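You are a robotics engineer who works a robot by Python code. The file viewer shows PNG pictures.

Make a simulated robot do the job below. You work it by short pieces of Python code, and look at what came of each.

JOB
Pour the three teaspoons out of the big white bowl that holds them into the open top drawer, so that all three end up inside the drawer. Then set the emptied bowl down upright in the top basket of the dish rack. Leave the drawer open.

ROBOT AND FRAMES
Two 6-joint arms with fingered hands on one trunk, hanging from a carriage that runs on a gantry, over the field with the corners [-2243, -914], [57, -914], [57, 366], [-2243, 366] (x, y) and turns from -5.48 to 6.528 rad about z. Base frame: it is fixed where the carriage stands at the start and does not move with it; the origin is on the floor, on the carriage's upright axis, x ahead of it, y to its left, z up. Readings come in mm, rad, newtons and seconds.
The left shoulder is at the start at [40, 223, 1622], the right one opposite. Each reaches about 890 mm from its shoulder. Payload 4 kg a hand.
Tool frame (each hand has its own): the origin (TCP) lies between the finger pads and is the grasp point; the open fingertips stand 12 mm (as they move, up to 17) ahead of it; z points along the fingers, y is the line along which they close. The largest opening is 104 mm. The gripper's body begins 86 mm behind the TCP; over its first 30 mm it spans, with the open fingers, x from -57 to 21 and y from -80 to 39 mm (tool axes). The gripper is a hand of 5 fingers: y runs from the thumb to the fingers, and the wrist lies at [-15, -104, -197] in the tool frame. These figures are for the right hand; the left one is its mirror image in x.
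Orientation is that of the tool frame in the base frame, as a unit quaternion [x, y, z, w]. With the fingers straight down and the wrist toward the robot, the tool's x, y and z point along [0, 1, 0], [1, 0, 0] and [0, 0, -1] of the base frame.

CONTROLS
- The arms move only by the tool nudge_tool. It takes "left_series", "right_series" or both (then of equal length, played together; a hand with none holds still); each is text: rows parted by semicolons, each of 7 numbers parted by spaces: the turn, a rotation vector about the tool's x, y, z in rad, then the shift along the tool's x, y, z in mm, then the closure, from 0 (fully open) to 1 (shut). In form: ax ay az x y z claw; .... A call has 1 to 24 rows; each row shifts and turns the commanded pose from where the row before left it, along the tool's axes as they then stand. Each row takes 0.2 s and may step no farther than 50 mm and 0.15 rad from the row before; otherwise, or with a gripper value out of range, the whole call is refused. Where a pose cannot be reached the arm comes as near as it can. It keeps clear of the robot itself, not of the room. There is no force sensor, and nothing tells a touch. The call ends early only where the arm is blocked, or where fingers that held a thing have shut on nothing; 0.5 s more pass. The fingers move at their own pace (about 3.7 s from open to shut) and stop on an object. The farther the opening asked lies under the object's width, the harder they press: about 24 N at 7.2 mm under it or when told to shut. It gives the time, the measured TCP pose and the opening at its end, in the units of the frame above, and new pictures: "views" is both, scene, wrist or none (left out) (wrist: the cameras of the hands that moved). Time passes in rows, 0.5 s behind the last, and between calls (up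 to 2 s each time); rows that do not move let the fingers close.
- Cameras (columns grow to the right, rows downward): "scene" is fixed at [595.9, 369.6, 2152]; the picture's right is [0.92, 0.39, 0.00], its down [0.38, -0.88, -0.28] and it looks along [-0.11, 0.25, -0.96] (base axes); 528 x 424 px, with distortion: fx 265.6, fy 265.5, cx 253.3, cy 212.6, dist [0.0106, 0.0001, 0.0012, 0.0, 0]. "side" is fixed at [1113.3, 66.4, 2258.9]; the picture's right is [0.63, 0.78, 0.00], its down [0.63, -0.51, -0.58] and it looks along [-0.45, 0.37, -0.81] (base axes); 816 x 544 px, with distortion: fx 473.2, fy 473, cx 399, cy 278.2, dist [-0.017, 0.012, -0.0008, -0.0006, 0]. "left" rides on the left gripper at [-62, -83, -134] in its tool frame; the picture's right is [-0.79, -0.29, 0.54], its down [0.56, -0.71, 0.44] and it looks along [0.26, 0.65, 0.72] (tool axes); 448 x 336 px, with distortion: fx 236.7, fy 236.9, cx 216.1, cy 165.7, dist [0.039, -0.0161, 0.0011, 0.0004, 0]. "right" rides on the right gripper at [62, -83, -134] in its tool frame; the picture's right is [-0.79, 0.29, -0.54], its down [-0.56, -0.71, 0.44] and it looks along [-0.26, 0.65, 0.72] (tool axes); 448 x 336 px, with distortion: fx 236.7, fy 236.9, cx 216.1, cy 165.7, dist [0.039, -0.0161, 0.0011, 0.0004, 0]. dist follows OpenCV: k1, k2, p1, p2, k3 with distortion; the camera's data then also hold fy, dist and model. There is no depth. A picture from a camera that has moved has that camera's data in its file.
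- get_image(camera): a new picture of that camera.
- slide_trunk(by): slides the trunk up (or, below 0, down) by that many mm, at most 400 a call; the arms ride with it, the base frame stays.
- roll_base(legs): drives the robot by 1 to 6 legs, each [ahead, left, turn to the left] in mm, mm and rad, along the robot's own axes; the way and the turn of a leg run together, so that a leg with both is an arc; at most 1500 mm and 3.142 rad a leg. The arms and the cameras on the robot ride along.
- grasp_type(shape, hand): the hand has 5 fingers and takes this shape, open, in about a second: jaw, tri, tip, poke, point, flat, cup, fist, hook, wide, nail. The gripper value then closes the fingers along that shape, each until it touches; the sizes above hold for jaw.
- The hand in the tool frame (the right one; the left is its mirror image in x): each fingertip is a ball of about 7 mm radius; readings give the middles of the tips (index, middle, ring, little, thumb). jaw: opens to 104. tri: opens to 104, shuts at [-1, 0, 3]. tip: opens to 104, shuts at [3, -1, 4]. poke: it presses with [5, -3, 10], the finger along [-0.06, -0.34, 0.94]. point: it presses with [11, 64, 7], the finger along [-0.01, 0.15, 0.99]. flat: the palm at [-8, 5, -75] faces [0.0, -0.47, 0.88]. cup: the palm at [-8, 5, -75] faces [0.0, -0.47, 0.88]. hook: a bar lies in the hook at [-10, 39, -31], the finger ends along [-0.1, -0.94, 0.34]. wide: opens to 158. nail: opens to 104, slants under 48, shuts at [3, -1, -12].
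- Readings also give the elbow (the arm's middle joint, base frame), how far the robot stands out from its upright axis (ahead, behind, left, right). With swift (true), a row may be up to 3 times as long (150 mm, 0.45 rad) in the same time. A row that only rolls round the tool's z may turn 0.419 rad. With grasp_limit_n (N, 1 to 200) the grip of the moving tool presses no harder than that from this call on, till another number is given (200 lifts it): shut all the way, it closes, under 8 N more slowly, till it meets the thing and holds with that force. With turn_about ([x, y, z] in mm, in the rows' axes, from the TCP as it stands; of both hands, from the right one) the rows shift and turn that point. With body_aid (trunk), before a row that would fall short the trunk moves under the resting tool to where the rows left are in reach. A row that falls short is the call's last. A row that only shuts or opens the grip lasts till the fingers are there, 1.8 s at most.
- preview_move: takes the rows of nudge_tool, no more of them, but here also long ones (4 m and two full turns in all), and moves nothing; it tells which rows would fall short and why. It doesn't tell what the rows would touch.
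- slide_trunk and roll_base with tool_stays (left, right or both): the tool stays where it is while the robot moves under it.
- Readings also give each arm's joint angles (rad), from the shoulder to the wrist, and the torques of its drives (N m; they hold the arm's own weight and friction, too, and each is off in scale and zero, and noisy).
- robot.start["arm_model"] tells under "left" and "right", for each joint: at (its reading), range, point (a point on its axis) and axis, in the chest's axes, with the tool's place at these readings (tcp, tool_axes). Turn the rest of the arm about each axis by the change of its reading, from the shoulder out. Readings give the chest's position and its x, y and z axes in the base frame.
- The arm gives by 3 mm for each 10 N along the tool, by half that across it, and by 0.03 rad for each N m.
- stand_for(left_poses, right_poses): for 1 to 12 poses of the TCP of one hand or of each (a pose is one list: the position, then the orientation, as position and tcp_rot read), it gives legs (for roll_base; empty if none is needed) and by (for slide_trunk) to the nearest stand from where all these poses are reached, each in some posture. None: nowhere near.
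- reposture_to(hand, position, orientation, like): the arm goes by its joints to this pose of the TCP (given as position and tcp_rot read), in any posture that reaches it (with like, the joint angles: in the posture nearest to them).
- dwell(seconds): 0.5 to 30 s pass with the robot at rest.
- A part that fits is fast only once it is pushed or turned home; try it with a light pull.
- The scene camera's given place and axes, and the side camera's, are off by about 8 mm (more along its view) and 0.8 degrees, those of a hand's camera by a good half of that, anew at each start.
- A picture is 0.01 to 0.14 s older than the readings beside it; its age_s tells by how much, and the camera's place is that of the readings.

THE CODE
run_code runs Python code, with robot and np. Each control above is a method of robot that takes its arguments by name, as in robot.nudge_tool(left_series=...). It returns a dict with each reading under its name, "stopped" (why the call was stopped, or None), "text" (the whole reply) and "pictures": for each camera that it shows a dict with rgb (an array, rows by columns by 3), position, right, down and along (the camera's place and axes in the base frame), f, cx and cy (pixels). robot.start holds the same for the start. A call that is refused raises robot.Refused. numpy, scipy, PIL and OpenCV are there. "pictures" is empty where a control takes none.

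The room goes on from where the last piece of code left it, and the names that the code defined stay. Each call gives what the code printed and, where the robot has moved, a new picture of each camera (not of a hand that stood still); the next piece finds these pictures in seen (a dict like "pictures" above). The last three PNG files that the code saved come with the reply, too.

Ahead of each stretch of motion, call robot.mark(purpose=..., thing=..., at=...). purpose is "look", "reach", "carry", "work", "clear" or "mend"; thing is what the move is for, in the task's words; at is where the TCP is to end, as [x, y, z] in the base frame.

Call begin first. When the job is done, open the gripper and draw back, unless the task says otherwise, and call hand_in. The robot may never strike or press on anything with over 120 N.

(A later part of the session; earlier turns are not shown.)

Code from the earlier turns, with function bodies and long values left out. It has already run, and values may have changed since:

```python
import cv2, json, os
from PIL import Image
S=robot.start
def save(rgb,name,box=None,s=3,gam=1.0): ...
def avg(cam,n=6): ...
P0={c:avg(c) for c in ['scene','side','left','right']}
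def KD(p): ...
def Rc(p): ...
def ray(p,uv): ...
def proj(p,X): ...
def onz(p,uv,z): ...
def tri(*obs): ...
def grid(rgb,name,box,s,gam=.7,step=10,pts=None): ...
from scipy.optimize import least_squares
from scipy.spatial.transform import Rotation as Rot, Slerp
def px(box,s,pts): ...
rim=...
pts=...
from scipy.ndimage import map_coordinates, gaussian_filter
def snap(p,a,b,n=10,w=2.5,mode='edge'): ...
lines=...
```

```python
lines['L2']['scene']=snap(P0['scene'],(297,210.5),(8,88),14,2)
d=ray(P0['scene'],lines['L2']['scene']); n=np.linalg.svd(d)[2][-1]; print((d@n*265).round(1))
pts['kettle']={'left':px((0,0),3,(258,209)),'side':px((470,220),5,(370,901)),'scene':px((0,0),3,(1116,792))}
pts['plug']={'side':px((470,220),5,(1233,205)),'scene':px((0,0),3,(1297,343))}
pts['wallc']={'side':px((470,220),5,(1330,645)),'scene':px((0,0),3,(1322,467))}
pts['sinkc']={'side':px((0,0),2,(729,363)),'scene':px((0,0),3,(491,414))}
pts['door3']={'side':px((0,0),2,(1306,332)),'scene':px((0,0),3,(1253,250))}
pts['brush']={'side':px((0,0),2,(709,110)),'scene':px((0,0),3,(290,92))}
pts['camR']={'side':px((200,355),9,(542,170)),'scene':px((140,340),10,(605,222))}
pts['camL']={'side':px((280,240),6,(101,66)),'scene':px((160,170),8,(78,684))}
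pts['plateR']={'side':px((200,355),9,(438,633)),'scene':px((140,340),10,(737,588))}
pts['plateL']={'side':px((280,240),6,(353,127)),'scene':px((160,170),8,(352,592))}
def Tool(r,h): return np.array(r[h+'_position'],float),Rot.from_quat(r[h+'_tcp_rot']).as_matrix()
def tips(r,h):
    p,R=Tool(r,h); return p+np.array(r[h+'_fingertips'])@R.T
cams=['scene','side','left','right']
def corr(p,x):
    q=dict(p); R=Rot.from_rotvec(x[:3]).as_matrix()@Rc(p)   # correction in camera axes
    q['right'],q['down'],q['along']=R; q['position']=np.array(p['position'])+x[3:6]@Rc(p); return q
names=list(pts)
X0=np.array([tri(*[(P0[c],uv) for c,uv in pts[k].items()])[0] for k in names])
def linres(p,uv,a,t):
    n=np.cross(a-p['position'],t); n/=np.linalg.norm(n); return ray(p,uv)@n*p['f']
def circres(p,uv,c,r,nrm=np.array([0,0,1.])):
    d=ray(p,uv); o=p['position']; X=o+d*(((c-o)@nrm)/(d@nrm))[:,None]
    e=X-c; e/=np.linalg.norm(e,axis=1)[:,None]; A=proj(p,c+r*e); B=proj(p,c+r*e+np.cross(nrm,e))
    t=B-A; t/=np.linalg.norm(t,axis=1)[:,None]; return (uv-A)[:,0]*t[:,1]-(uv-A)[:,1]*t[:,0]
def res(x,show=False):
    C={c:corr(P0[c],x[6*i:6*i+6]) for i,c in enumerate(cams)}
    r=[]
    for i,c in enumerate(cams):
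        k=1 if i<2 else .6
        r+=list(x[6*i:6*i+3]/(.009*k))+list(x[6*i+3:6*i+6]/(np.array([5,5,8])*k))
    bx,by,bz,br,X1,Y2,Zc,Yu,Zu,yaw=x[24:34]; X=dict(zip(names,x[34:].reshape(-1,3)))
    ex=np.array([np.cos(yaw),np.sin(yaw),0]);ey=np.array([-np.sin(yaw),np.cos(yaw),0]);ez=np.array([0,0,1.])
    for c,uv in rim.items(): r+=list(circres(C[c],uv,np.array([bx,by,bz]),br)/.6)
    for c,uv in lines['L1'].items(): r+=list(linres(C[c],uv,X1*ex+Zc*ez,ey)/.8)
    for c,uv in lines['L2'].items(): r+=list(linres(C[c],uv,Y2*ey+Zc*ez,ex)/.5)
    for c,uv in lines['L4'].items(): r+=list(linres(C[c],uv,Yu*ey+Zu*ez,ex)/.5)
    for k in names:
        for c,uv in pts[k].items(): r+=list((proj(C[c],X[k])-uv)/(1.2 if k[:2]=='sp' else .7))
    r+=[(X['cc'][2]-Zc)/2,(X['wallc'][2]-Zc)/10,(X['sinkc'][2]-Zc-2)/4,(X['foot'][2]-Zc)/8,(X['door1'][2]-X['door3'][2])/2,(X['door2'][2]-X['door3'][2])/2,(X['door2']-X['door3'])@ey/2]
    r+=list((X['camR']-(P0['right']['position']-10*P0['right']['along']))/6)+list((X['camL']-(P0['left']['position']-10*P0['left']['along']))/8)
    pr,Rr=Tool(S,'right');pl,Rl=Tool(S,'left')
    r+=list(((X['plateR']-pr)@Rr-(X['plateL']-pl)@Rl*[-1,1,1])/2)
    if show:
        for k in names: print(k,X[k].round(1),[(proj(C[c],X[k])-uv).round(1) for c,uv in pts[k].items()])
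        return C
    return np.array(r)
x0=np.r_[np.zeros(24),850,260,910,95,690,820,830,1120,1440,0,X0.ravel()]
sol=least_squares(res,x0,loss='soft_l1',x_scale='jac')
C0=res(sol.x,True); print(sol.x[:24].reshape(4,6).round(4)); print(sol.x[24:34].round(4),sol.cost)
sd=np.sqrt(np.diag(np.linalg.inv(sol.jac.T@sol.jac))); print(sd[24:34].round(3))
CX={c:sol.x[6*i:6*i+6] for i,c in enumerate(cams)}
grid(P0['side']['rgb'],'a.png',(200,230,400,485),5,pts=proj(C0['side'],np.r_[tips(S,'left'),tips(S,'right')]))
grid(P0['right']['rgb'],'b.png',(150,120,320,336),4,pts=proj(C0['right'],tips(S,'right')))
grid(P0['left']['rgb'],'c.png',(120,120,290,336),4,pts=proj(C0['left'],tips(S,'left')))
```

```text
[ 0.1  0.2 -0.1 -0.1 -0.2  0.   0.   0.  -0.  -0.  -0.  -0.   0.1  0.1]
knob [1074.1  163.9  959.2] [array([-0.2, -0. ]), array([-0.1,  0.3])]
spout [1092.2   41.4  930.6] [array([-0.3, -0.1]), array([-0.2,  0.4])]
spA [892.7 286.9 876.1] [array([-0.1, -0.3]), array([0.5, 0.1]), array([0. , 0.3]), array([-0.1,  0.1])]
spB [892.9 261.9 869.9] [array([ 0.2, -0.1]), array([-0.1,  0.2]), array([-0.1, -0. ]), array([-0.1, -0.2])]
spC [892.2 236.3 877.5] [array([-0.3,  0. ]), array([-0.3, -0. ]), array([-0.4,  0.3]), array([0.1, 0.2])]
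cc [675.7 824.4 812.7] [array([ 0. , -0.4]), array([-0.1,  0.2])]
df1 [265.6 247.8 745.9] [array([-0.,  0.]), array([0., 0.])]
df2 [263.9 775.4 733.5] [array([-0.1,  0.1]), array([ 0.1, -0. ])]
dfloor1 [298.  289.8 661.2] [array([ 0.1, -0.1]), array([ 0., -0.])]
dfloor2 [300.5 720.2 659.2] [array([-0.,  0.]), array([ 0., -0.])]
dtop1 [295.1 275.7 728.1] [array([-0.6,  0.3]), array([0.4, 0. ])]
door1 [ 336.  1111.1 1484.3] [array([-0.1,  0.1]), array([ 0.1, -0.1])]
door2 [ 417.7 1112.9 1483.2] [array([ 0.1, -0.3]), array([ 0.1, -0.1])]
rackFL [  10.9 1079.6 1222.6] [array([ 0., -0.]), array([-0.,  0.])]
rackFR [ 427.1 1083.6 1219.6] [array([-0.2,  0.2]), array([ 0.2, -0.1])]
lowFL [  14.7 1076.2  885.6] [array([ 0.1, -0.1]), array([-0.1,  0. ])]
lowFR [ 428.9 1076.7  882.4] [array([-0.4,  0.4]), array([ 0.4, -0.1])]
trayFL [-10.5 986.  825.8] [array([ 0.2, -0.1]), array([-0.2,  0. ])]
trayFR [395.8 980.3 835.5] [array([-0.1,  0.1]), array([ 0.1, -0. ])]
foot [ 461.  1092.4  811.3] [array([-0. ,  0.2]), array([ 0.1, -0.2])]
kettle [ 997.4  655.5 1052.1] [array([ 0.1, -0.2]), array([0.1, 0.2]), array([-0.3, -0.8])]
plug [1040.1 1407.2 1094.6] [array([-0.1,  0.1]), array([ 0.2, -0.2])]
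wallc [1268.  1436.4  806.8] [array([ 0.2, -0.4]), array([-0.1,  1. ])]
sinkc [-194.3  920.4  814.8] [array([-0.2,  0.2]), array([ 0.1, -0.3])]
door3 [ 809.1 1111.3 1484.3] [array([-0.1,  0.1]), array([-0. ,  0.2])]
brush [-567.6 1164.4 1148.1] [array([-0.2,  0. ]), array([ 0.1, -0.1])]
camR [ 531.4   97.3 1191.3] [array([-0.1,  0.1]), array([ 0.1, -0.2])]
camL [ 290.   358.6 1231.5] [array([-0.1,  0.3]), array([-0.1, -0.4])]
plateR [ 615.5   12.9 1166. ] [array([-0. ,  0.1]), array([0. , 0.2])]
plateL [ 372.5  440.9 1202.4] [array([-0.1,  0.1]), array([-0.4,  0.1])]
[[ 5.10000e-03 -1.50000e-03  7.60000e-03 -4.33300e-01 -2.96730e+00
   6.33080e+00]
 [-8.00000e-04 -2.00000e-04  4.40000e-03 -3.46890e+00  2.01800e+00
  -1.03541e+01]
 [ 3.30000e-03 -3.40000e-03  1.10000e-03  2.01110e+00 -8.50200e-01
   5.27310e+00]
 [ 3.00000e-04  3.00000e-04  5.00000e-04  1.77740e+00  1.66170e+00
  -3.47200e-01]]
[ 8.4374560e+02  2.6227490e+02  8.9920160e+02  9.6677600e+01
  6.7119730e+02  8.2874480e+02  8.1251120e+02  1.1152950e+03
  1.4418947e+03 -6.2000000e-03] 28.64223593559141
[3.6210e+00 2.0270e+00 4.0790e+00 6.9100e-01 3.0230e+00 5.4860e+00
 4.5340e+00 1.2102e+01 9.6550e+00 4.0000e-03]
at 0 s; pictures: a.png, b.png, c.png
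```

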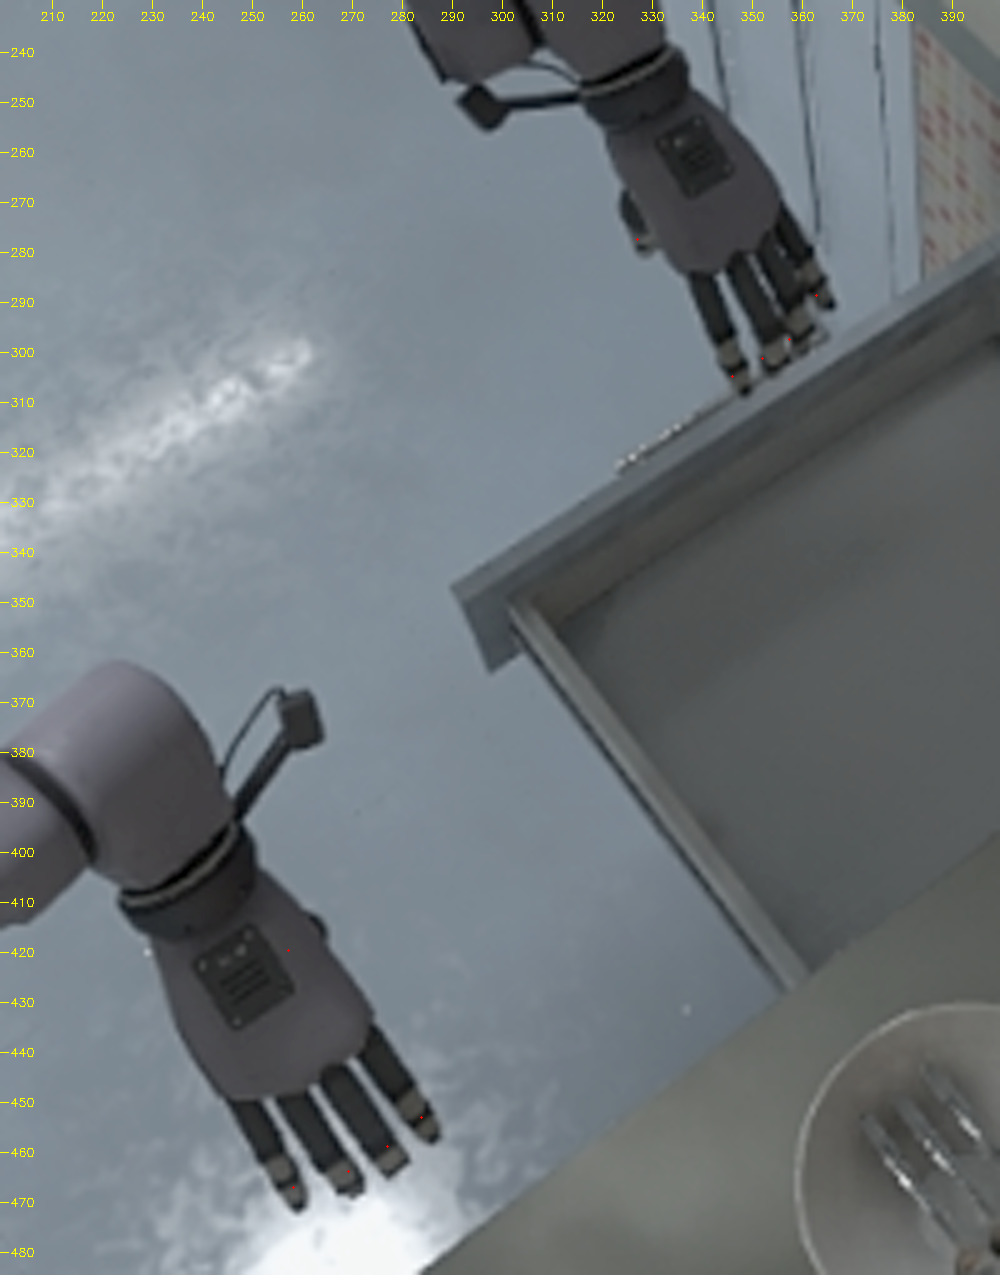

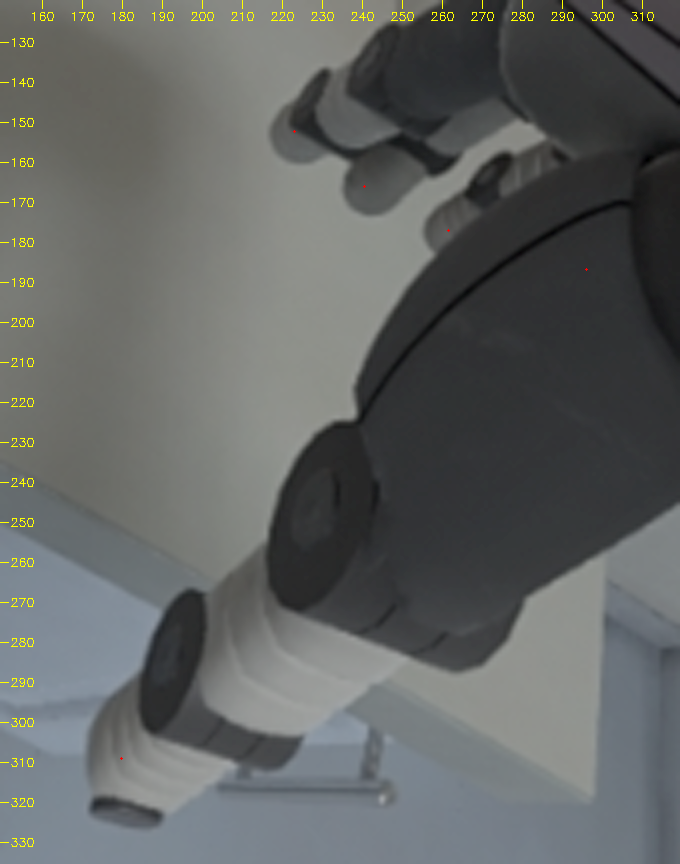

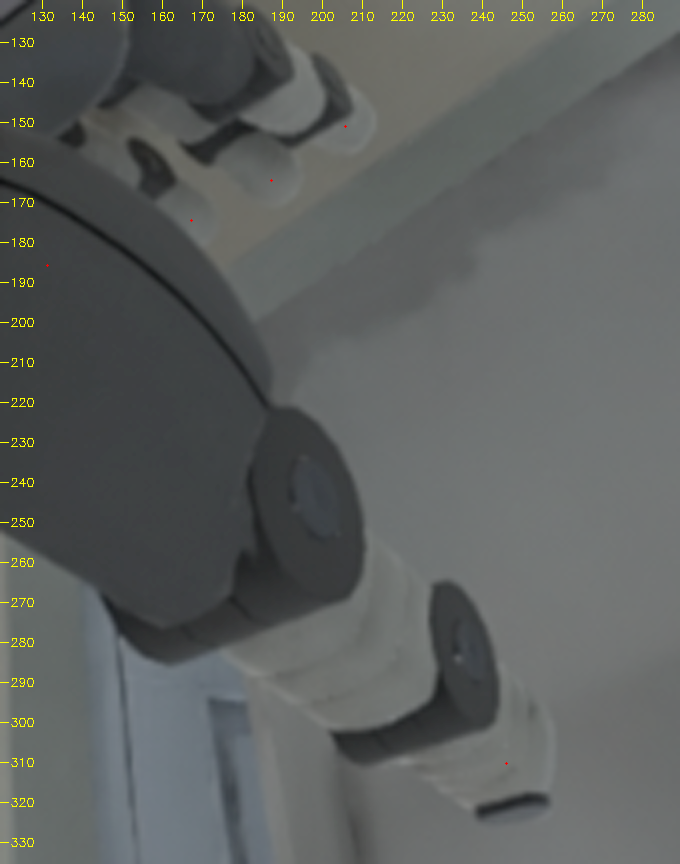

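```python
B0=np.array([843.7,262.3,812.5]); BH=86.7; BR=96.7
pr,Rr=Tool(S,'right')
def on_tool_x(p,uv,x,T):
    o=(p['position']-T[0])@T[1]; d=ray(p,uv)@T[1]; return (o+d*(x-o[0])/d[0]).round(1)
for n,uv,xs in [('iPIP',(242,133),[19,21]),('iDIP',(227,143),[17,19]),('tMCP',(229,247),[12,16,20]),('tIP',(192,285),[8,11,14]),('iMCP',(290,130),[22])]:
    print(n,[on_tool_x(C0['right'],uv,x,(pr,Rr)) for x in xs])
# bowl silhouette -> profile
sil={'left':px((200,0),10,[(915,340),(893,410),(860,485),(825,560),(795,615),(750,660),(700,692),(640,715),(560,724),(480,720),(400,707),(330,692)]),
     'right':px((0,0),6,[(300,492),(360,530),(430,562),(500,580),(570,588),(640,581),(700,567)])}
zs=np.arange(0,88,5.)
env=[]
for c,uv in sil.items():
    for u in uv:
        env.append([np.linalg.norm(onz(C0[c],u,B0[2]+z)[:2]-B0[:2]) for z in zs])
env=np.array(env)
print(np.c_[zs,env[:12].min(0),env[:12].argmin(0),env[12:].min(0)].round(1))
# rack
def T2(a,b): return tri((C0['scene'],px((180,10),8,a)),(C0['side'],px((390,60),7,b)))
print('back-left floor',T2((372,250),(652,290)))
print('back-left band top',T2((368,198),(655,243)))
def xline(sa,sb):
    ua=px((180,10),8,sa); ub=px((390,60),7,sb)
    f=lambda x: np.r_[linres(C0['scene'],ua,np.array([220,x[0],x[1]]),np.array([1,x[2],0.])),linres(C0['side'],ub,np.array([220,x[0],x[1]]),np.array([1,x[2],0.]))]
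    s=least_squares(f,[1200,1150,0]); return s.x.round(3),s.fun.round(1)
print('front rail',xline([(160,525),(450,632),(780,759)],[(300,388),(550,572),(780,742)]))
print('band top',xline([(400,208),(700,308),(990,415)],[(680,258),(900,397),(1140,552)]))
print('band bottom',xline([(400,262),(700,366),(960,463)],[(670,300),(880,440),(1100,590)]))
print('wire far',xline([(345,380),(600,465),(880,572)],[(560,378),(750,510),(950,650)]))
print('wire near',xline([(265,490),(560,600),(840,706)],[(470,463),(680,615),(860,750)]))
for c,box,s,l in [('scene',(180,10),8,[(120,440),(200,275),(275,130),(885,715),(950,560),(1015,410)]),('side',(390,60),7,[(290,310),(450,210),(620,105),(900,750),(1080,625),(1255,505)])]:
    print(c,onz(C0[c],px(box,s,l),1221).round(0).tolist())
```

```text
iPIP [array([ 19. ,  39.5, -40.2]), array([ 21. ,  33.7, -44.7])]
iDIP [array([ 17. ,  50.6, -15.1]), array([ 19. ,  44.6, -20.5])]
tMCP [array([ 12. , -41.1, -50.9]), array([ 16. , -44.5, -57.7]), array([ 20. , -47.9, -64.6])]
tIP [array([  8. , -52.3, -19.3]), array([ 11. , -54.1, -25.8]), array([ 14. , -55.8, -32.3])]
iMCP [array([ 22. ,  -4.4, -89.6])]
[[ 0.  24.   6.  30.1]
 [ 5.  30.6  6.  34.4]
 [10.  36.4  7.  38.7]
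 [15.  42.3  7.  43. ]
 [20.  46.6  8.  47.1]
 [25.  51.1  8.  51. ]
 [30.  56.1  8.  55. ]
 [35.  60.   9.  58.7]
 [40.  63.6  9.  62.3]
 [45.  67.8  9.  65.9]
 [50.  72.2 10.  69.7]
 [55.  74.9 10.  73.6]
 [60.  78.2 10.  77.5]
 [65.  82.1 10.  81.5]
 [70.  85.5 11.  85.5]
 [75.  88.4 11.  89.6]
 [80.  91.9 11.  93.1]
 [85.  95.9 11.  96.6]]
back-left floor (array([  18.5, 1375.9, 1134.9]), [array([ 0.3, -0.6]), array([-0.6,  0.4])])
back-left band top (array([  17.9, 1375.3, 1166.7]), [array([ 0.1, -0.1]), array([-0.1,  0.1])])
front rail (array([ 1.073279e+03,  1.223425e+03, -7.000000e-03]), array([ 0.1, -0.2,  0.1, -0. , -0. ,  0. ]))
band top (array([1.362283e+03, 1.180468e+03, 4.000000e-03]), array([ 0. , -0.3,  0.3,  0.2, -0.1, -0.1]))
band bottom (array([ 1.320454e+03,  1.185667e+03, -1.000000e-02]), array([ 0.2, -0.2,  0. , -0. , -0.1,  0.1]))
wire far (array([ 1.278008e+03,  1.136518e+03, -4.000000e-03]), array([ 0.3, -0.4,  0.1, -0.1, -0. ,  0.1]))
wire near (array([ 1.180291e+03,  1.142395e+03, -1.100000e-02]), array([ 0.1, -0.1, -0. ,  0. , -0.2,  0.2]))
scene [[-1.0, 1116.0, 1221.0], [-11.0, 1233.0, 1221.0], [-18.0, 1342.0, 1221.0], [437.0, 1120.0, 1221.0], [433.0, 1223.0, 1221.0], [430.0, 1328.0, 1221.0]]
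side [[-5.0, 1117.0, 1221.0], [-19.0, 1245.0, 1221.0], [-35.0, 1389.0, 1221.0], [432.0, 1114.0, 1221.0], [425.0, 1249.0, 1221.0], [419.0, 1389.0, 1221.0]]
at 0 s; pictures: none, as the robot has not moved
```

```python
def warp(p,z,xr=(-40,480),yr=(1040,1440),s=2,slope=0):
    xs=np.arange(xr[0],xr[1],1/s); ys=np.arange(yr[1],yr[0],-1/s); Xg,Yg=np.meshgrid(xs,ys)
    uv=proj(p,np.c_[Xg.ravel(),Yg.ravel(),z+slope*(Yg.ravel()-1230)]).astype(np.float32)
    return cv2.remap(p['rgb'],uv[:,0].reshape(Xg.shape),uv[:,1].reshape(Xg.shape),cv2.INTER_CUBIC)
for c in ['scene','side']:
    C0[c]['rgb']=avg(c,16)['rgb']
def feat(im):
    g=im[...,2].astype(float); g=gaussian_filter(g,(12,1.5)); return g-gaussian_filter(g,(0,10))
for yr in [(1185,1240),(1240,1300),(1300,1350)]:
  for xr in [(40,220),(220,390)]:
    sc=[]
    zz=np.arange(1090,1190,3)
    for z in zz:
        a=feat(warp(C0['scene'],z,xr,yr,1)); b=feat(warp(C0['side'],z,xr,yr,1)); sc.append((a*b).mean()/a.std()/b.std())
    sc=np.array(sc); print(yr,xr,[(int(zz[i]),round(sc[i],2)) for i in range(1,len(zz)-1) if sc[i]>sc[i-1] and sc[i]>sc[i+1]])
Image.fromarray((255*(np.r_[warp(C0['scene'],1137),warp(C0['side'],1137)]/200.).clip(0,1)).astype(np.uint8)).save('a.png')
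im=C0['side']['rgb'][70:200,420:580].astype(float); im=((im-40)/130).clip(0,1)*255
Image.fromarray(cv2.resize(im.astype(np.uint8),None,fx=10,fy=10,interpolation=cv2.INTER_LANCZOS4)).save('b.png')
im=C0['scene']['rgb'][20:130,185:320].astype(float); im=((im-40)/130).clip(0,1)*255
Image.fromarray(cv2.resize(im.astype(np.uint8),None,fx=12,fy=12,interpolation=cv2.INTER_LANCZOS4)).save('c.png')
```

```text
(1185, 1240) (40, 220) [(1105, np.float64(0.37)), (1156, np.float64(0.62))]
(1185, 1240) (220, 390) [(1102, np.float64(0.26)), (1150, np.float64(0.78))]
(1240, 1300) (40, 220) [(1099, np.float64(0.61)), (1156, np.float64(0.5))]
(1240, 1300) (220, 390) [(1099, np.float64(0.57)), (1162, np.float64(0.35))]
(1300, 1350) (40, 220) [(1102, np.float64(0.5)), (1156, np.float64(0.5))]
(1300, 1350) (220, 390) [(1117, np.float64(0.12)), (1153, np.float64(0.3)), (1174, np.float64(-0.28))]
at 0 s; pictures: a.png, b.png, c.png
```

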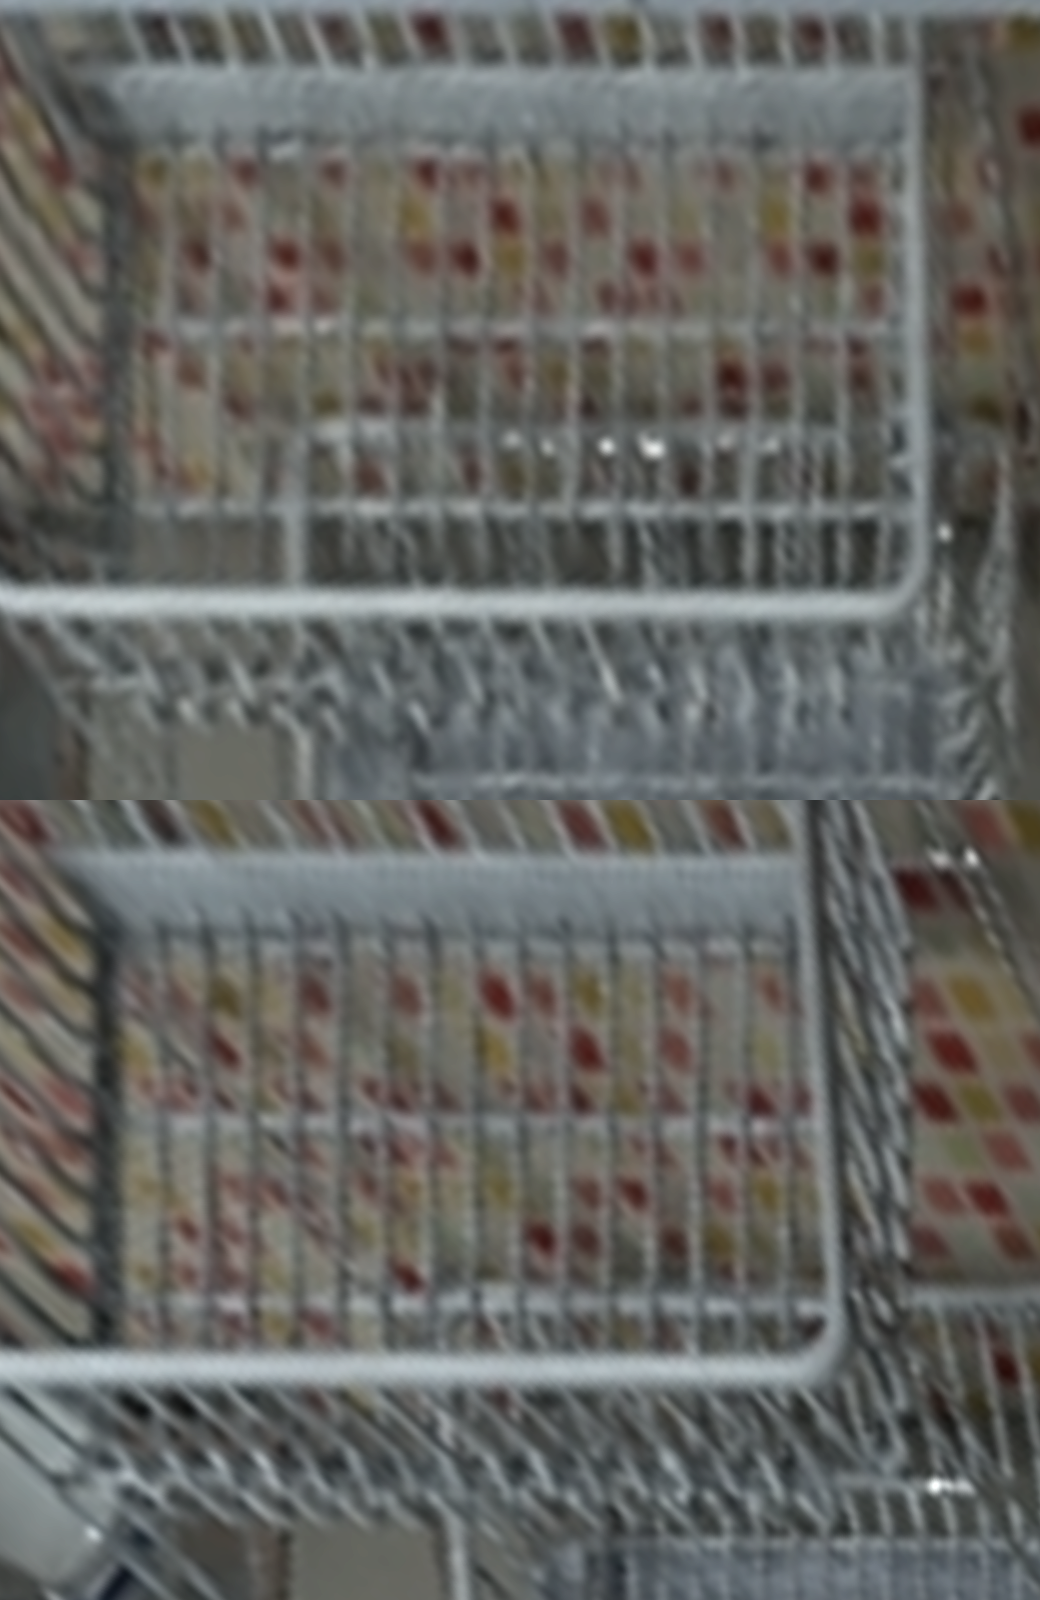

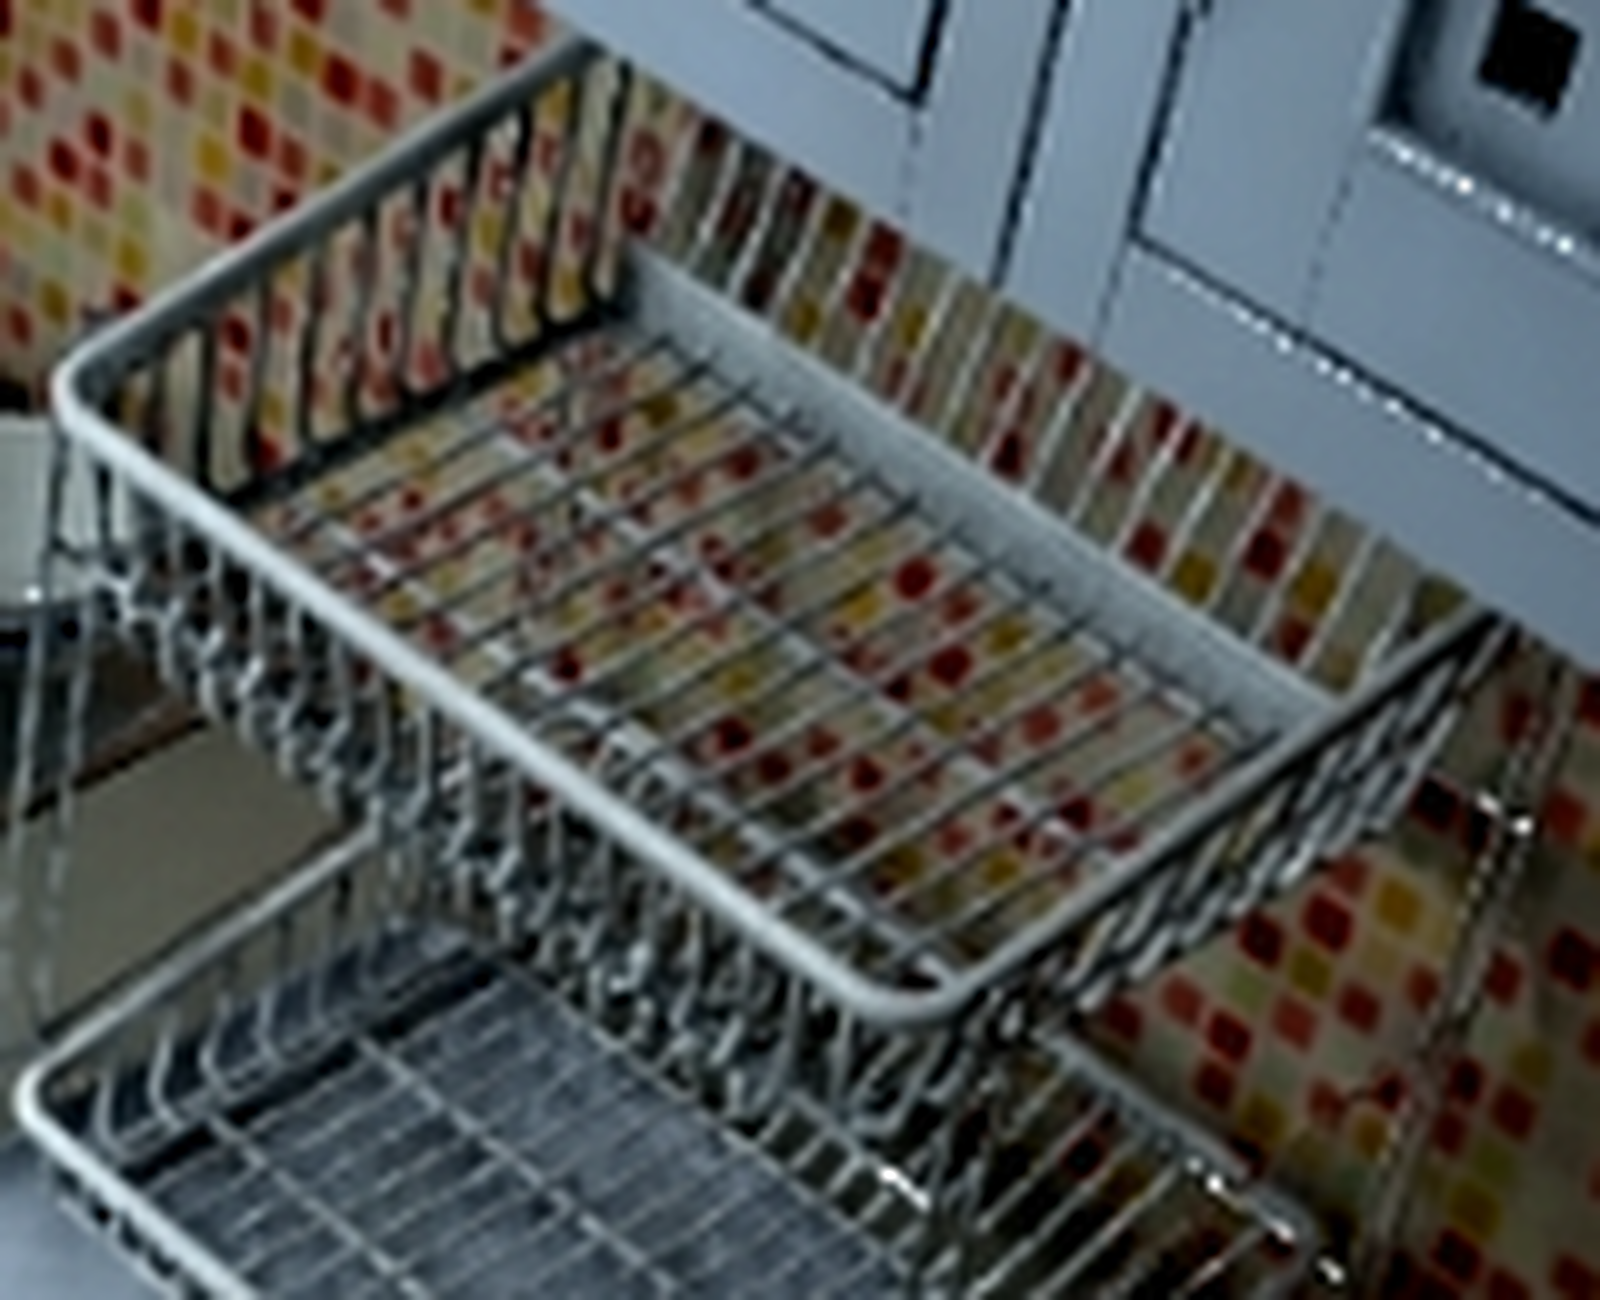

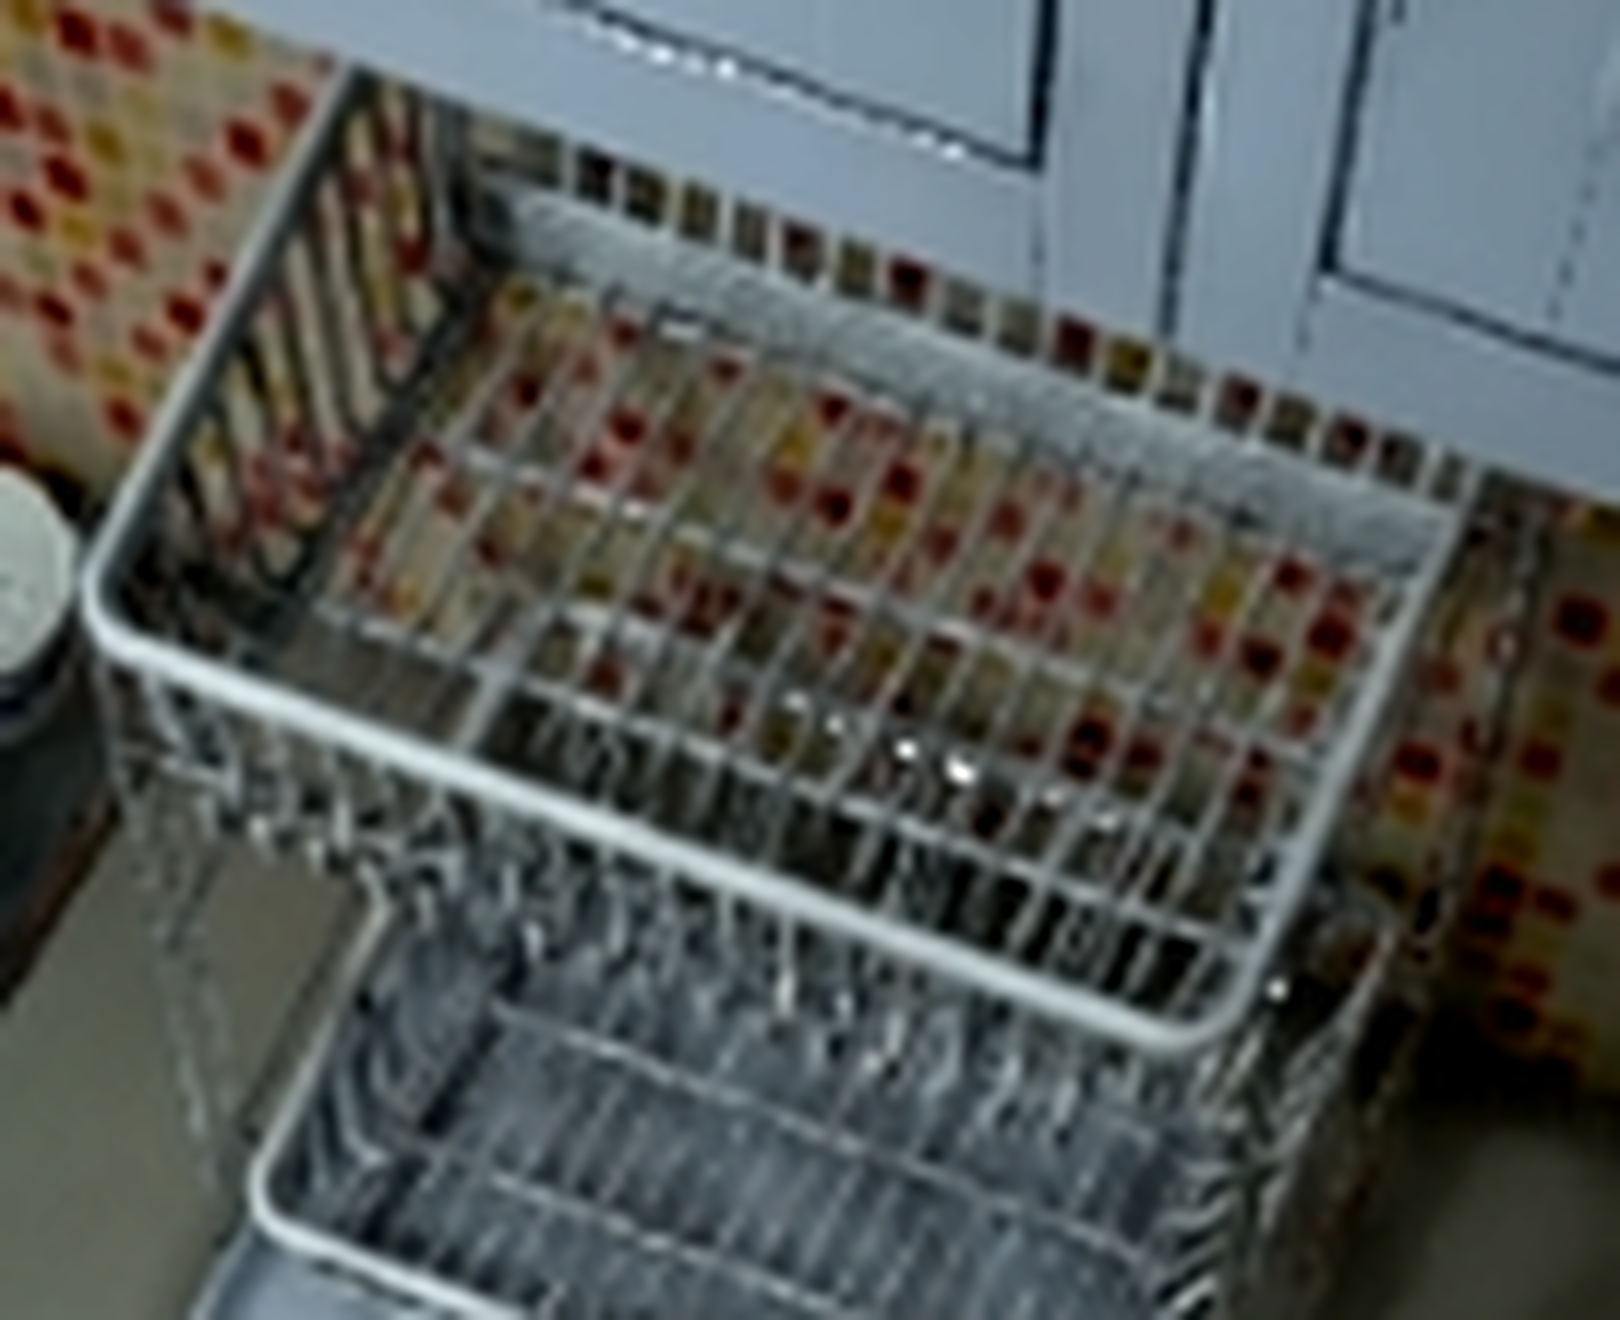

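```python
AM=S['arm_model']; J=[0,1,3,4,5,6]
def rod(a,t):
    K=np.array([[0,-a[2],a[1]],[a[2],0,-a[0]],[-a[1],a[0],0]]); return np.eye(3)+np.sin(t)*K+(1-np.cos(t))*K@K
MM={h:dict(at=np.array(m['at']),rng=np.array(m['range']),pt=np.array(m['point']),ax=np.array([np.array(a)/max(np.linalg.norm(a),1e-9) for a in m['axis']]),tcp=np.array(m['tcp']),R=Rot.from_matrix(np.array(m['tool_axes']).T).as_matrix()) for h,m in AM.items()}
def Rz(a): return rod([0,0,1],a)
def fk(h,q,st):
    m=MM[h]; R=Rz(st[2]); t=np.array([st[0],st[1],st[3]],float); P=[];A=[]
    for i in J:
        P.append(R@m['pt'][i]+t);A.append(R@m['ax'][i])
        Ri=rod(m['ax'][i],q[i]-m['at'][i]); t=t+R@(m['pt'][i]-Ri@m['pt'][i]); R=R@Ri
    return R@m['tcp']+t,R@m['R'],np.array(P),np.array(A)
def logR(R):
    c=np.clip((np.trace(R)-1)/2,-1,1); a=np.arccos(c); v=np.array([R[2,1]-R[1,2],R[0,2]-R[2,0],R[1,0]-R[0,1]])/2
    return v if a<1e-6 else (v*a/np.sin(a) if a<3.1 else Rot.from_matrix(R).as_rotvec())
def ik(h,p,R,st,q0,it=40,lim=True):
    q=np.array(q0,float); m=MM[h]
    for k in range(it):
        pp,RR,P,A=fk(h,q,st); e=np.r_[(p-pp)/300,logR(R@RR.T)]
        if np.linalg.norm(e)<1e-4: break
        Jm=np.r_[np.cross(A,pp-P).T/300,A.T]
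        dq=Jm.T@np.linalg.solve(Jm@Jm.T+1e-4*np.eye(6),e); dq*=min(1,.5/np.abs(dq).max())
        q[J]+=dq
        if lim: q=np.clip(q,m['rng'][:,0],m['rng'][:,1])
    return q,np.linalg.norm(e)
rng=np.random.default_rng(0)
def allik(h,p,R,st,n=16):
    out=[];m=MM[h]
    for i in range(n):
        q0=rng.uniform(m['rng'][:,0],m['rng'][:,1]); q0[:4]=[.3,.6,0,1.2]
        q,e=ik(h,p,R,st,q0)
        if e<1e-3 and not any(np.abs(q-o).max()<.05 for o in out): out.append(q)
    return out
kz=np.array([0,0,1.])
def graspR(az,phi):   # az: direction in which the hand points (to the bowl's middle)
    e=-np.array([np.cos(az),np.sin(az),0]); y=-np.cos(phi)*e+np.sin(phi)*kz; z=-np.sin(phi)*e-np.cos(phi)*kz
    return np.c_[np.cross(y,z),y,z]
D=np.radians
def graspP(B,az,d=30):
    e=-np.array([np.cos(az),np.sin(az),0]); return B+e*(BR-2.5-d*np.sin(D(35)))+kz*(BH-d*np.cos(D(35)))
np.set_printoptions(suppress=True,precision=3,linewidth=170)
st0=[.3,-.5,0,1621]
print(fk('right',S['right_joint angles'],st0)[:3])
for hd in [45,70,90]:
  for az in [50,70,90]:
    for cy,cz in [(0,1370),(150,1320),(150,1240)]:
        st=[55,cy,D(hd),cz]
        print(hd,az,cy,cz,[q[J].round(2).tolist() for q in allik('right',graspP(B0,D(az)),graspR(D(az),D(40)),st,10)])
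```

```text
(array([ 621.539,   33.774, 1046.077]), array([[-0.   ,  1.   , -0.   ],
       [ 1.   ,  0.   ,  0.001],
       [ 0.001, -0.   , -1.   ]]), array([[  40.3  , -152.9  , 1621.   ],
       [  40.3  , -223.5  , 1621.   ],
       [ 262.914, -120.524, 1377.755],
       [ 343.681,  -90.85 , 1320.547],
       [ 517.219,   18.585, 1243.297],
       [ 550.302,   18.652, 1199.385]]))
45 50 0 1370 [[0.37, 0.26, 0.74, -0.71, 0.35, 0.87], [0.31, 0.32, 1.14, 1.3, -0.25, -1.03]]
45 50 150 1320 [[-0.05, 0.69, 1.51, 1.42, -0.18, -0.76], [0.0, 0.58, 1.15, -0.63, 0.33, 1.16]]
45 50 150 1240 [[-0.11, 0.76, 1.69, 0.77, -0.2, -0.01], [-0.08, 0.75, 1.37, -0.85, 0.22, 1.57]]
45 70 0 1370 []
45 70 150 1320 [[0.27, 0.79, 0.97, 2.18, -0.84, -1.6], [0.33, 0.64, 0.56, -0.84, 1.0, 1.13]]
45 70 150 1240 [[0.19, 0.77, 0.93, -0.84, 0.85, 1.4], [0.13, 0.95, 1.3, 2.17, -0.68, -1.33]]
45 90 0 1370 []
45 90 150 1320 []
45 90 150 1240 []
70 50 0 1370 [[-0.32, 0.85, 1.44, 1.84, 0.29, -0.87], [-0.27, 0.88, 1.06, -2.4, -0.35, -2.86]]
70 50 150 1320 [[-1.04, 1.3, 1.63, 1.8, 0.87, -0.31]]
70 50 150 1240 []
70 70 0 1370 [[-0.05, 0.73, 0.69, -0.18, 0.76, 0.85]]
70 70 150 1320 [[-0.68, 1.01, 1.05, 0.52, 0.85, 0.59], [-0.63, 1.18, 0.82, -2.68, -0.96, -2.26]]
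70 70 150 1240 []
70 90 0 1370 []
70 90 150 1320 []
70 90 150 1240 []
90 50 0 1370 [[-0.93, 1.05, 1.46, 1.9, 0.86, -0.38], [-0.87, 0.99, 1.02, -1.7, -0.78, -2.97]]
90 50 150 1320 []
90 50 150 1240 []
90 70 0 1370 [[-0.71, 0.88, 0.92, 0.8, 0.85, 0.44], [-0.63, 1.01, 0.57, -2.53, -0.99, -2.32]]
90 70 150 1320 []
90 70 150 1240 []
90 90 0 1370 []
90 90 150 1320 []
90 90 150 1240 []
at 0 s; pictures: none, as the robot has not moved
```

```python
PHI=D(40); DEP=30
# bowl frame: origin at foot, x toward far rim (pour direction), z up
G_p=graspP(np.zeros(3),0,DEP); G_R=graspR(0,PHI); LIP=np.array([BR,0,BH])
def bowl_lip(lip,az,th):
    R=Rz(az)@rod([0,1,0],th); return np.array(lip,float)-R@LIP,R
def tool_of(b): return b[0]+b[1]@G_p,b[1]@G_R
def pour_path(azg,azp,lip=(480,480),n=4):
    L0=B0+Rz(azg)@LIP
    keys=[np.r_[L0,azg,0],np.r_[L0+[0,0,60],azg,0],np.r_[lip[0],lip[1],L0[2]+40,azp,D(10)],np.r_[lip[0],lip[1],710,azp,D(60)],np.r_[lip[0],lip[1],700,azp,D(95)],np.r_[lip[0],lip[1],710,azp,D(135)]]
    out=[]
    for a,b in zip(keys[:-1],keys[1:]):
        for f in np.linspace(0,1,n+1)[(0 if not out else 1):]:
            k=a+(b-a)*f; out.append(tool_of(bowl_lip(k[:3],k[3],k[4])))
    return out
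def follow(h,path,st,q0):
    qs=[];q=q0
    for i,(p,R) in enumerate(path):
        s=st[i] if np.ndim(st)>1 else st
        q2,e=ik(h,p,R,s,q,it=15)
        if e>2e-3: return qs,False
        qs.append(q2);q=q2
    return qs,True
def smin(h,q):
    pp,RR,P,A=fk(h,q,[0,0,0,0]); return np.linalg.svd(np.r_[np.cross(A,P[4]-P).T/300,A.T])[1][-1]
def marg(h,q): r=MM[h]['rng']; return np.minimum(q-r[:,0],r[:,1]-q)[J].min()
import time; t0=time.time(); out=[]
while time.time()-t0<45:
    hd=rng.uniform(0,95); cy=rng.uniform(50,360); cz=rng.uniform(1250,1500); azg=rng.uniform(45,90); azp=rng.uniform(60,160); cx=rng.choice([55,55,0])
    st=[cx,cy,D(hd),cz]; path=pour_path(D(azg),D(azp))
    sh=np.array([cx,cy,cz])+Rz(D(hd))@[40,-223,0]; w=path[0][0]+path[0][1]@[-15,-104,-197]
    if np.linalg.norm(w-sh)>650: continue
    for q in allik('right',*path[0],st,6):
        qs,ok=follow('right',path,st,q)
        if ok:
            qs=np.array(qs); out.append((min(smin('right',q) for q in qs),min(marg('right',q) for q in qs),np.abs(np.diff(qs,axis=0)).sum(),cx,cy,hd,cz,azg,azp,qs))
print(len(out))
good=sorted([o for o in out if o[1]>.2],key=lambda o:-o[0])
for o in good[:30]: print(np.round(o[:9],2),o[9][0][J].round(2),o[9][-1][J].round(2))
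```

```text
0
at 0 s; pictures: none, as the robot has not moved
```

```python
t0=time.time(); out=[];cnt=0
while time.time()-t0<45:
    hd=rng.uniform(-10,110); cy=rng.uniform(0,360); cz=rng.uniform(1100,1550); azp=rng.uniform(0,200); cx=rng.choice([55,55,-50]); cnt+=1
    st=[cx,cy,D(hd),cz]; path=pour_path(D(60),D(azp))[8:]
    sh=np.array([cx,cy,cz])+Rz(D(hd))@[40,-223,0]
    if max(np.linalg.norm(p+R@[-15,-104,-197]-sh) for p,R in path)>660: continue
    for q in allik('right',*path[0],st,6):
        qs,ok=follow('right',path,st,q)
        if ok:
            qs=np.array(qs); out.append((min(smin('right',q) for q in qs),min(marg('right',q) for q in qs),np.abs(np.diff(qs,axis=0)).sum(),cx,cy,hd,cz,0,azp,qs))
print(cnt,len(out))
good=sorted([o for o in out if o[1]>.1],key=lambda o:-o[0])
for o in good[:40]: print(np.round(o[:9],2),o[9][0][J].round(2),o[9][-1][J].round(2))
```

```text
10575 10
[   0.15    0.16   12.38   55.    199.54   83.04 1405.32    0.    148.71] [-0.3   1.15  0.97  2.52 -1.55 -2.09] [ 0.49 -0.24  0.36 -0.97 -1.66 -0.63]
at 0 s; pictures: none, as the robot has not moved
```

```python
def bowl_lip(lip,az,th,beta=0):
    R=Rz(az)@rod([0,1,0],th); return np.array(lip,float)-R@LIP,R@Rz(-beta)
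def pour_only(az,daz,beta,c,drift,ths=np.arange(0,131,13)):
    out=[]
    for th in ths:
        a=az+daz*(th-90)/90; u=np.array([np.cos(az),np.sin(az)])
        s=np.interp(th,[0,60,95,135],[drift+50,drift,0,-drift]); z=np.interp(th,[0,30,60,95,135],[900,800,720,700,710])
        out.append(tool_of(bowl_lip(np.r_[c+s*u,z],a,D(th),beta)))
    return out
t0=time.time(); out=[];cnt=0
while time.time()-t0<50:
    hd=rng.uniform(10,110); cy=rng.uniform(50,360); cz=rng.uniform(1150,1550); azp=rng.uniform(40,200); cx=55; cnt+=1
    beta=rng.choice([-30,0,0,30]); daz=rng.choice([-20,0,20])
    st=[cx,cy,D(hd),cz]; path=pour_only(D(azp),D(daz),D(beta),np.array([480,480.]),80)
    sh=np.array([cx,cy,cz])+Rz(D(hd))@[40,-223,0]
    if max(np.linalg.norm(p+R@[-15,-104,-197]-sh) for p,R in path)>640: continue
    for q in allik('right',*path[-1],st,5):
        qs,ok=follow('right',path[::-1],st,q)
        if ok:
            qs=np.array(qs)[::-1]; out.append((min(smin('right',q) for q in qs),min(marg('right',q) for q in qs),np.abs(np.diff(qs,axis=0)).sum(),cy,hd,cz,beta,azp,daz,qs))
print(cnt,len(out))
good=sorted([o for o in out if o[1]>.15],key=lambda o:-o[0])
for o in good[:40]: print(np.round(o[:9],2),o[9][0][J].round(2),o[9][-1][J].round(2))
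```

```text
6535 114
[   0.37    0.17    8.76  359.29   99.67 1484.58   30.     86.22   20.  ] [-0.84 -0.07  1.24 -1.98 -1.2   2.74] [-0.12  0.07  0.98 -0.41 -1.8   0.03]
[   0.32    0.22    8.66   52.57   82.78 1351.47   30.    170.55    0.  ] [ 0.05  0.8   1.16  2.23 -1.27 -1.75] [-0.05 -0.19  1.28 -1.34 -0.98 -1.05]
[   0.31    0.18   10.09  330.26   73.73 1461.85    0.    153.2    20.  ] [-0.43  0.77  1.07  2.48 -1.37 -2.29] [-0.18 -0.22  1.11 -1.22 -1.31 -0.98]
[   0.31    0.16    9.01  258.11   98.55 1443.88   30.    104.15   20.  ] [-0.9   0.1   1.47 -2.07 -0.96  2.66] [-0.05 -0.    1.04 -0.73 -1.78 -0.24]
[   0.31    0.18    9.21  244.31   77.13 1443.86    0.    160.14   20.  ] [-0.28  0.78  1.09  2.37 -1.39 -2.15] [-0.07 -0.22  1.07 -1.23 -1.31 -1.06]
[   0.29    0.2     9.57  213.21   73.58 1451.21   30.    163.03    0.  ] [-0.11  0.68  1.04  2.24 -1.32 -2.04] [-0.22 -0.19  1.07 -1.65 -0.9  -0.59]
[   0.29    0.17   10.07  240.57   81.08 1377.92    0.    179.61   20.  ] [-0.25  0.93  1.13  2.35 -1.63 -2.09] [-0.38 -0.23  1.57 -1.25 -1.11 -1.42]
[   0.28    0.19    9.22  172.76   71.27 1451.59   30.    162.59   20.  ] [-0.38  0.64  1.41  2.44 -0.82 -2.06] [-0.21 -0.18  1.06 -1.75 -0.75 -0.61]
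[   0.28    0.24   10.65  276.91   78.85 1423.03    0.    144.99    0.  ] [-0.23  0.83  1.02  2.37 -1.5  -2.14] [ 0.08 -0.16  1.02 -0.95 -1.65 -0.9 ]
[   0.26    0.23   10.08  301.44   64.   1497.72   30.    158.93   20.  ] [-0.42  0.6   1.18  2.49 -1.05 -2.27] [-0.34 -0.11  0.99 -1.99 -0.72 -0.29]
[   0.25    0.22    9.64  229.13   83.25 1415.51    0.    176.19   20.  ] [-0.2   0.85  0.97  2.31 -1.63 -2.16] [-0.29 -0.18  1.38 -1.23 -1.16 -1.26]
[   0.25    0.31    9.8   119.71   81.37 1511.7    30.    165.05   20.  ] [-0.23  0.58  0.96  2.55 -1.   -2.28] [-0.02 -0.07  0.65 -1.78 -0.83 -0.29]
[   0.25    0.25    8.42   71.73   77.92 1372.13   30.    183.35   20.  ] [-0.14  0.8   1.34  2.3  -1.09 -1.8 ] [-0.26 -0.1   1.43 -1.31 -0.52 -1.22]
[   0.25    0.22    8.74  201.84  103.42 1464.48   30.     95.94   20.  ] [-0.72  0.04  1.38 -1.86 -1.04  2.5 ] [ 0.2   0.09  0.66 -0.5  -1.74 -0.08]
[   0.24    0.17   10.74  263.88   79.56 1371.04    0.    158.94    0.  ] [-0.13  0.89  1.1   2.28 -1.67 -2.02] [-0.08 -0.22  1.35 -1.12 -1.57 -1.19]
[   0.24    0.22    9.94  301.4    76.04 1500.28    0.    149.23   20.  ] [-0.31  0.67  0.87  2.44 -1.39 -2.35] [ 0.01 -0.18  0.78 -1.15 -1.33 -0.78]
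[   0.23    0.2     9.54   60.6    89.93 1366.2    30.    190.84   20.  ] [-0.33  0.99  1.19  2.66 -1.19 -2.04] [-0.42  0.11  1.56 -1.16 -0.56 -1.12]
[   0.22    0.21    9.55  313.51   85.28 1460.2    30.    103.49   20.  ] [-0.86  0.13  1.43 -2.3  -0.87  2.78] [-0.02 -0.13  0.92 -0.96 -1.64 -0.25]
[   0.22    0.31   10.28  259.53   71.   1465.37   30.    172.88   20.  ] [-0.4   0.72  1.18  2.49 -1.16 -2.21] [-0.46 -0.02  1.22 -1.93 -0.56 -0.39]
[   0.22    0.19   11.14   82.01   83.26 1332.73   30.    142.41  -20.  ] [-0.07  0.89  1.29  2.37 -1.05 -1.73] [ 0.35 -0.19  0.85 -1.19 -1.58 -0.69]
[   0.21    0.18    8.75  126.34   66.12 1478.97   30.    173.77   20.  ] [ 0.06  0.47  0.98  2.01 -1.22 -1.98] [-0.07 -0.13  0.85 -2.03 -0.56 -0.44]
[   0.21    0.3     9.81  192.02   90.18 1451.44   30.    112.38   20.  ] [-0.74  0.21  1.47 -2.2  -0.72  2.68] [ 0.19 -0.1   0.69 -0.97 -1.59 -0.28]
[   0.21    0.25   10.67  157.37   84.85 1355.57   30.    193.19    0.  ] [ 0.08  0.85  0.95  2.17 -1.75 -1.95] [-0.56  0.01  1.67 -1.28 -0.58 -1.07]
[   0.21    0.29    9.73  187.17   72.28 1416.39   30.    185.21   20.  ] [-0.2   0.76  1.23  2.3  -1.28 -1.97] [-0.46  0.01  1.4  -1.72 -0.36 -0.72]
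[   0.21    0.26   10.7   191.78   83.97 1432.16    0.    138.3     0.  ] [-0.2   0.81  0.98  2.44 -1.35 -2.11] [ 0.43 -0.08  0.52 -0.74 -1.65 -0.67]
[   0.21    0.24    9.38   93.6    80.04 1455.24   30.    159.76   20.  ] [-0.37  0.64  1.37  2.6  -0.68 -2.15] [-0.02 -0.15  0.87 -1.59 -0.91 -0.59]
[   0.2     0.25   10.39  334.89   59.02 1498.     30.    164.99   20.  ] [-0.3   0.61  1.09  2.32 -1.24 -2.22] [-0.42 -0.05  1.06 -2.17 -0.58 -0.18]
[   0.2     0.17    6.89  185.8    60.25 1355.75   30.    196.3    20.  ] [ 0.2   0.58  1.2   1.9  -1.67 -1.71] [-0.42 -0.21  1.79 -0.1  -0.32 -2.79]
[   0.18    0.22    7.33  129.74   69.64 1321.81   30.    195.75   20.  ] [ 0.06  0.77  1.34  2.12 -1.47 -1.66] [-0.4  -0.16  1.81 -0.5  -0.39 -2.29]
[   0.18    0.17    9.15  190.38   83.77 1318.07   30.    108.2    20.  ] [-0.85  0.14  1.96 -1.82 -0.53  2.09] [ 0.14 -0.2   1.19 -1.13 -1.84 -0.67]
[   0.17    0.22   12.13  259.61   93.42 1432.56    0.    171.96   20.  ] [-0.52  0.89  0.89  2.64 -1.57 -2.42] [-0.4  -0.1   1.42 -1.08 -1.29 -1.08]
[   0.17    0.34   11.01  295.74   68.84 1430.81   30.    177.73   20.  ] [-0.46  0.83  1.28  2.52 -1.22 -2.18] [-0.62  0.04  1.42 -1.92 -0.45 -0.42]
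[   0.12    0.16   10.83  294.47   52.25 1494.87   30.    172.31   20.  ] [ 0.01  0.48  0.96  1.96 -1.43 -2.08] [-0.33 -0.05  1.06 -2.42 -0.4  -0.12]
[   0.11    0.16   12.44  182.88   81.21 1366.84   30.    142.96  -20.  ] [-0.29  0.94  1.29  2.56 -1.1  -1.96] [ 0.06 -0.22  1.11 -1.26 -1.5  -0.7 ]
[   0.07    0.19    9.45  217.55   94.46 1465.99    0.    118.09   20.  ] [-0.83  0.35  1.39  0.19  0.78  0.13] [ 0.33  0.08  0.58 -0.41 -1.7  -0.51]
at 0 s; pictures: none, as the robot has not moved
```

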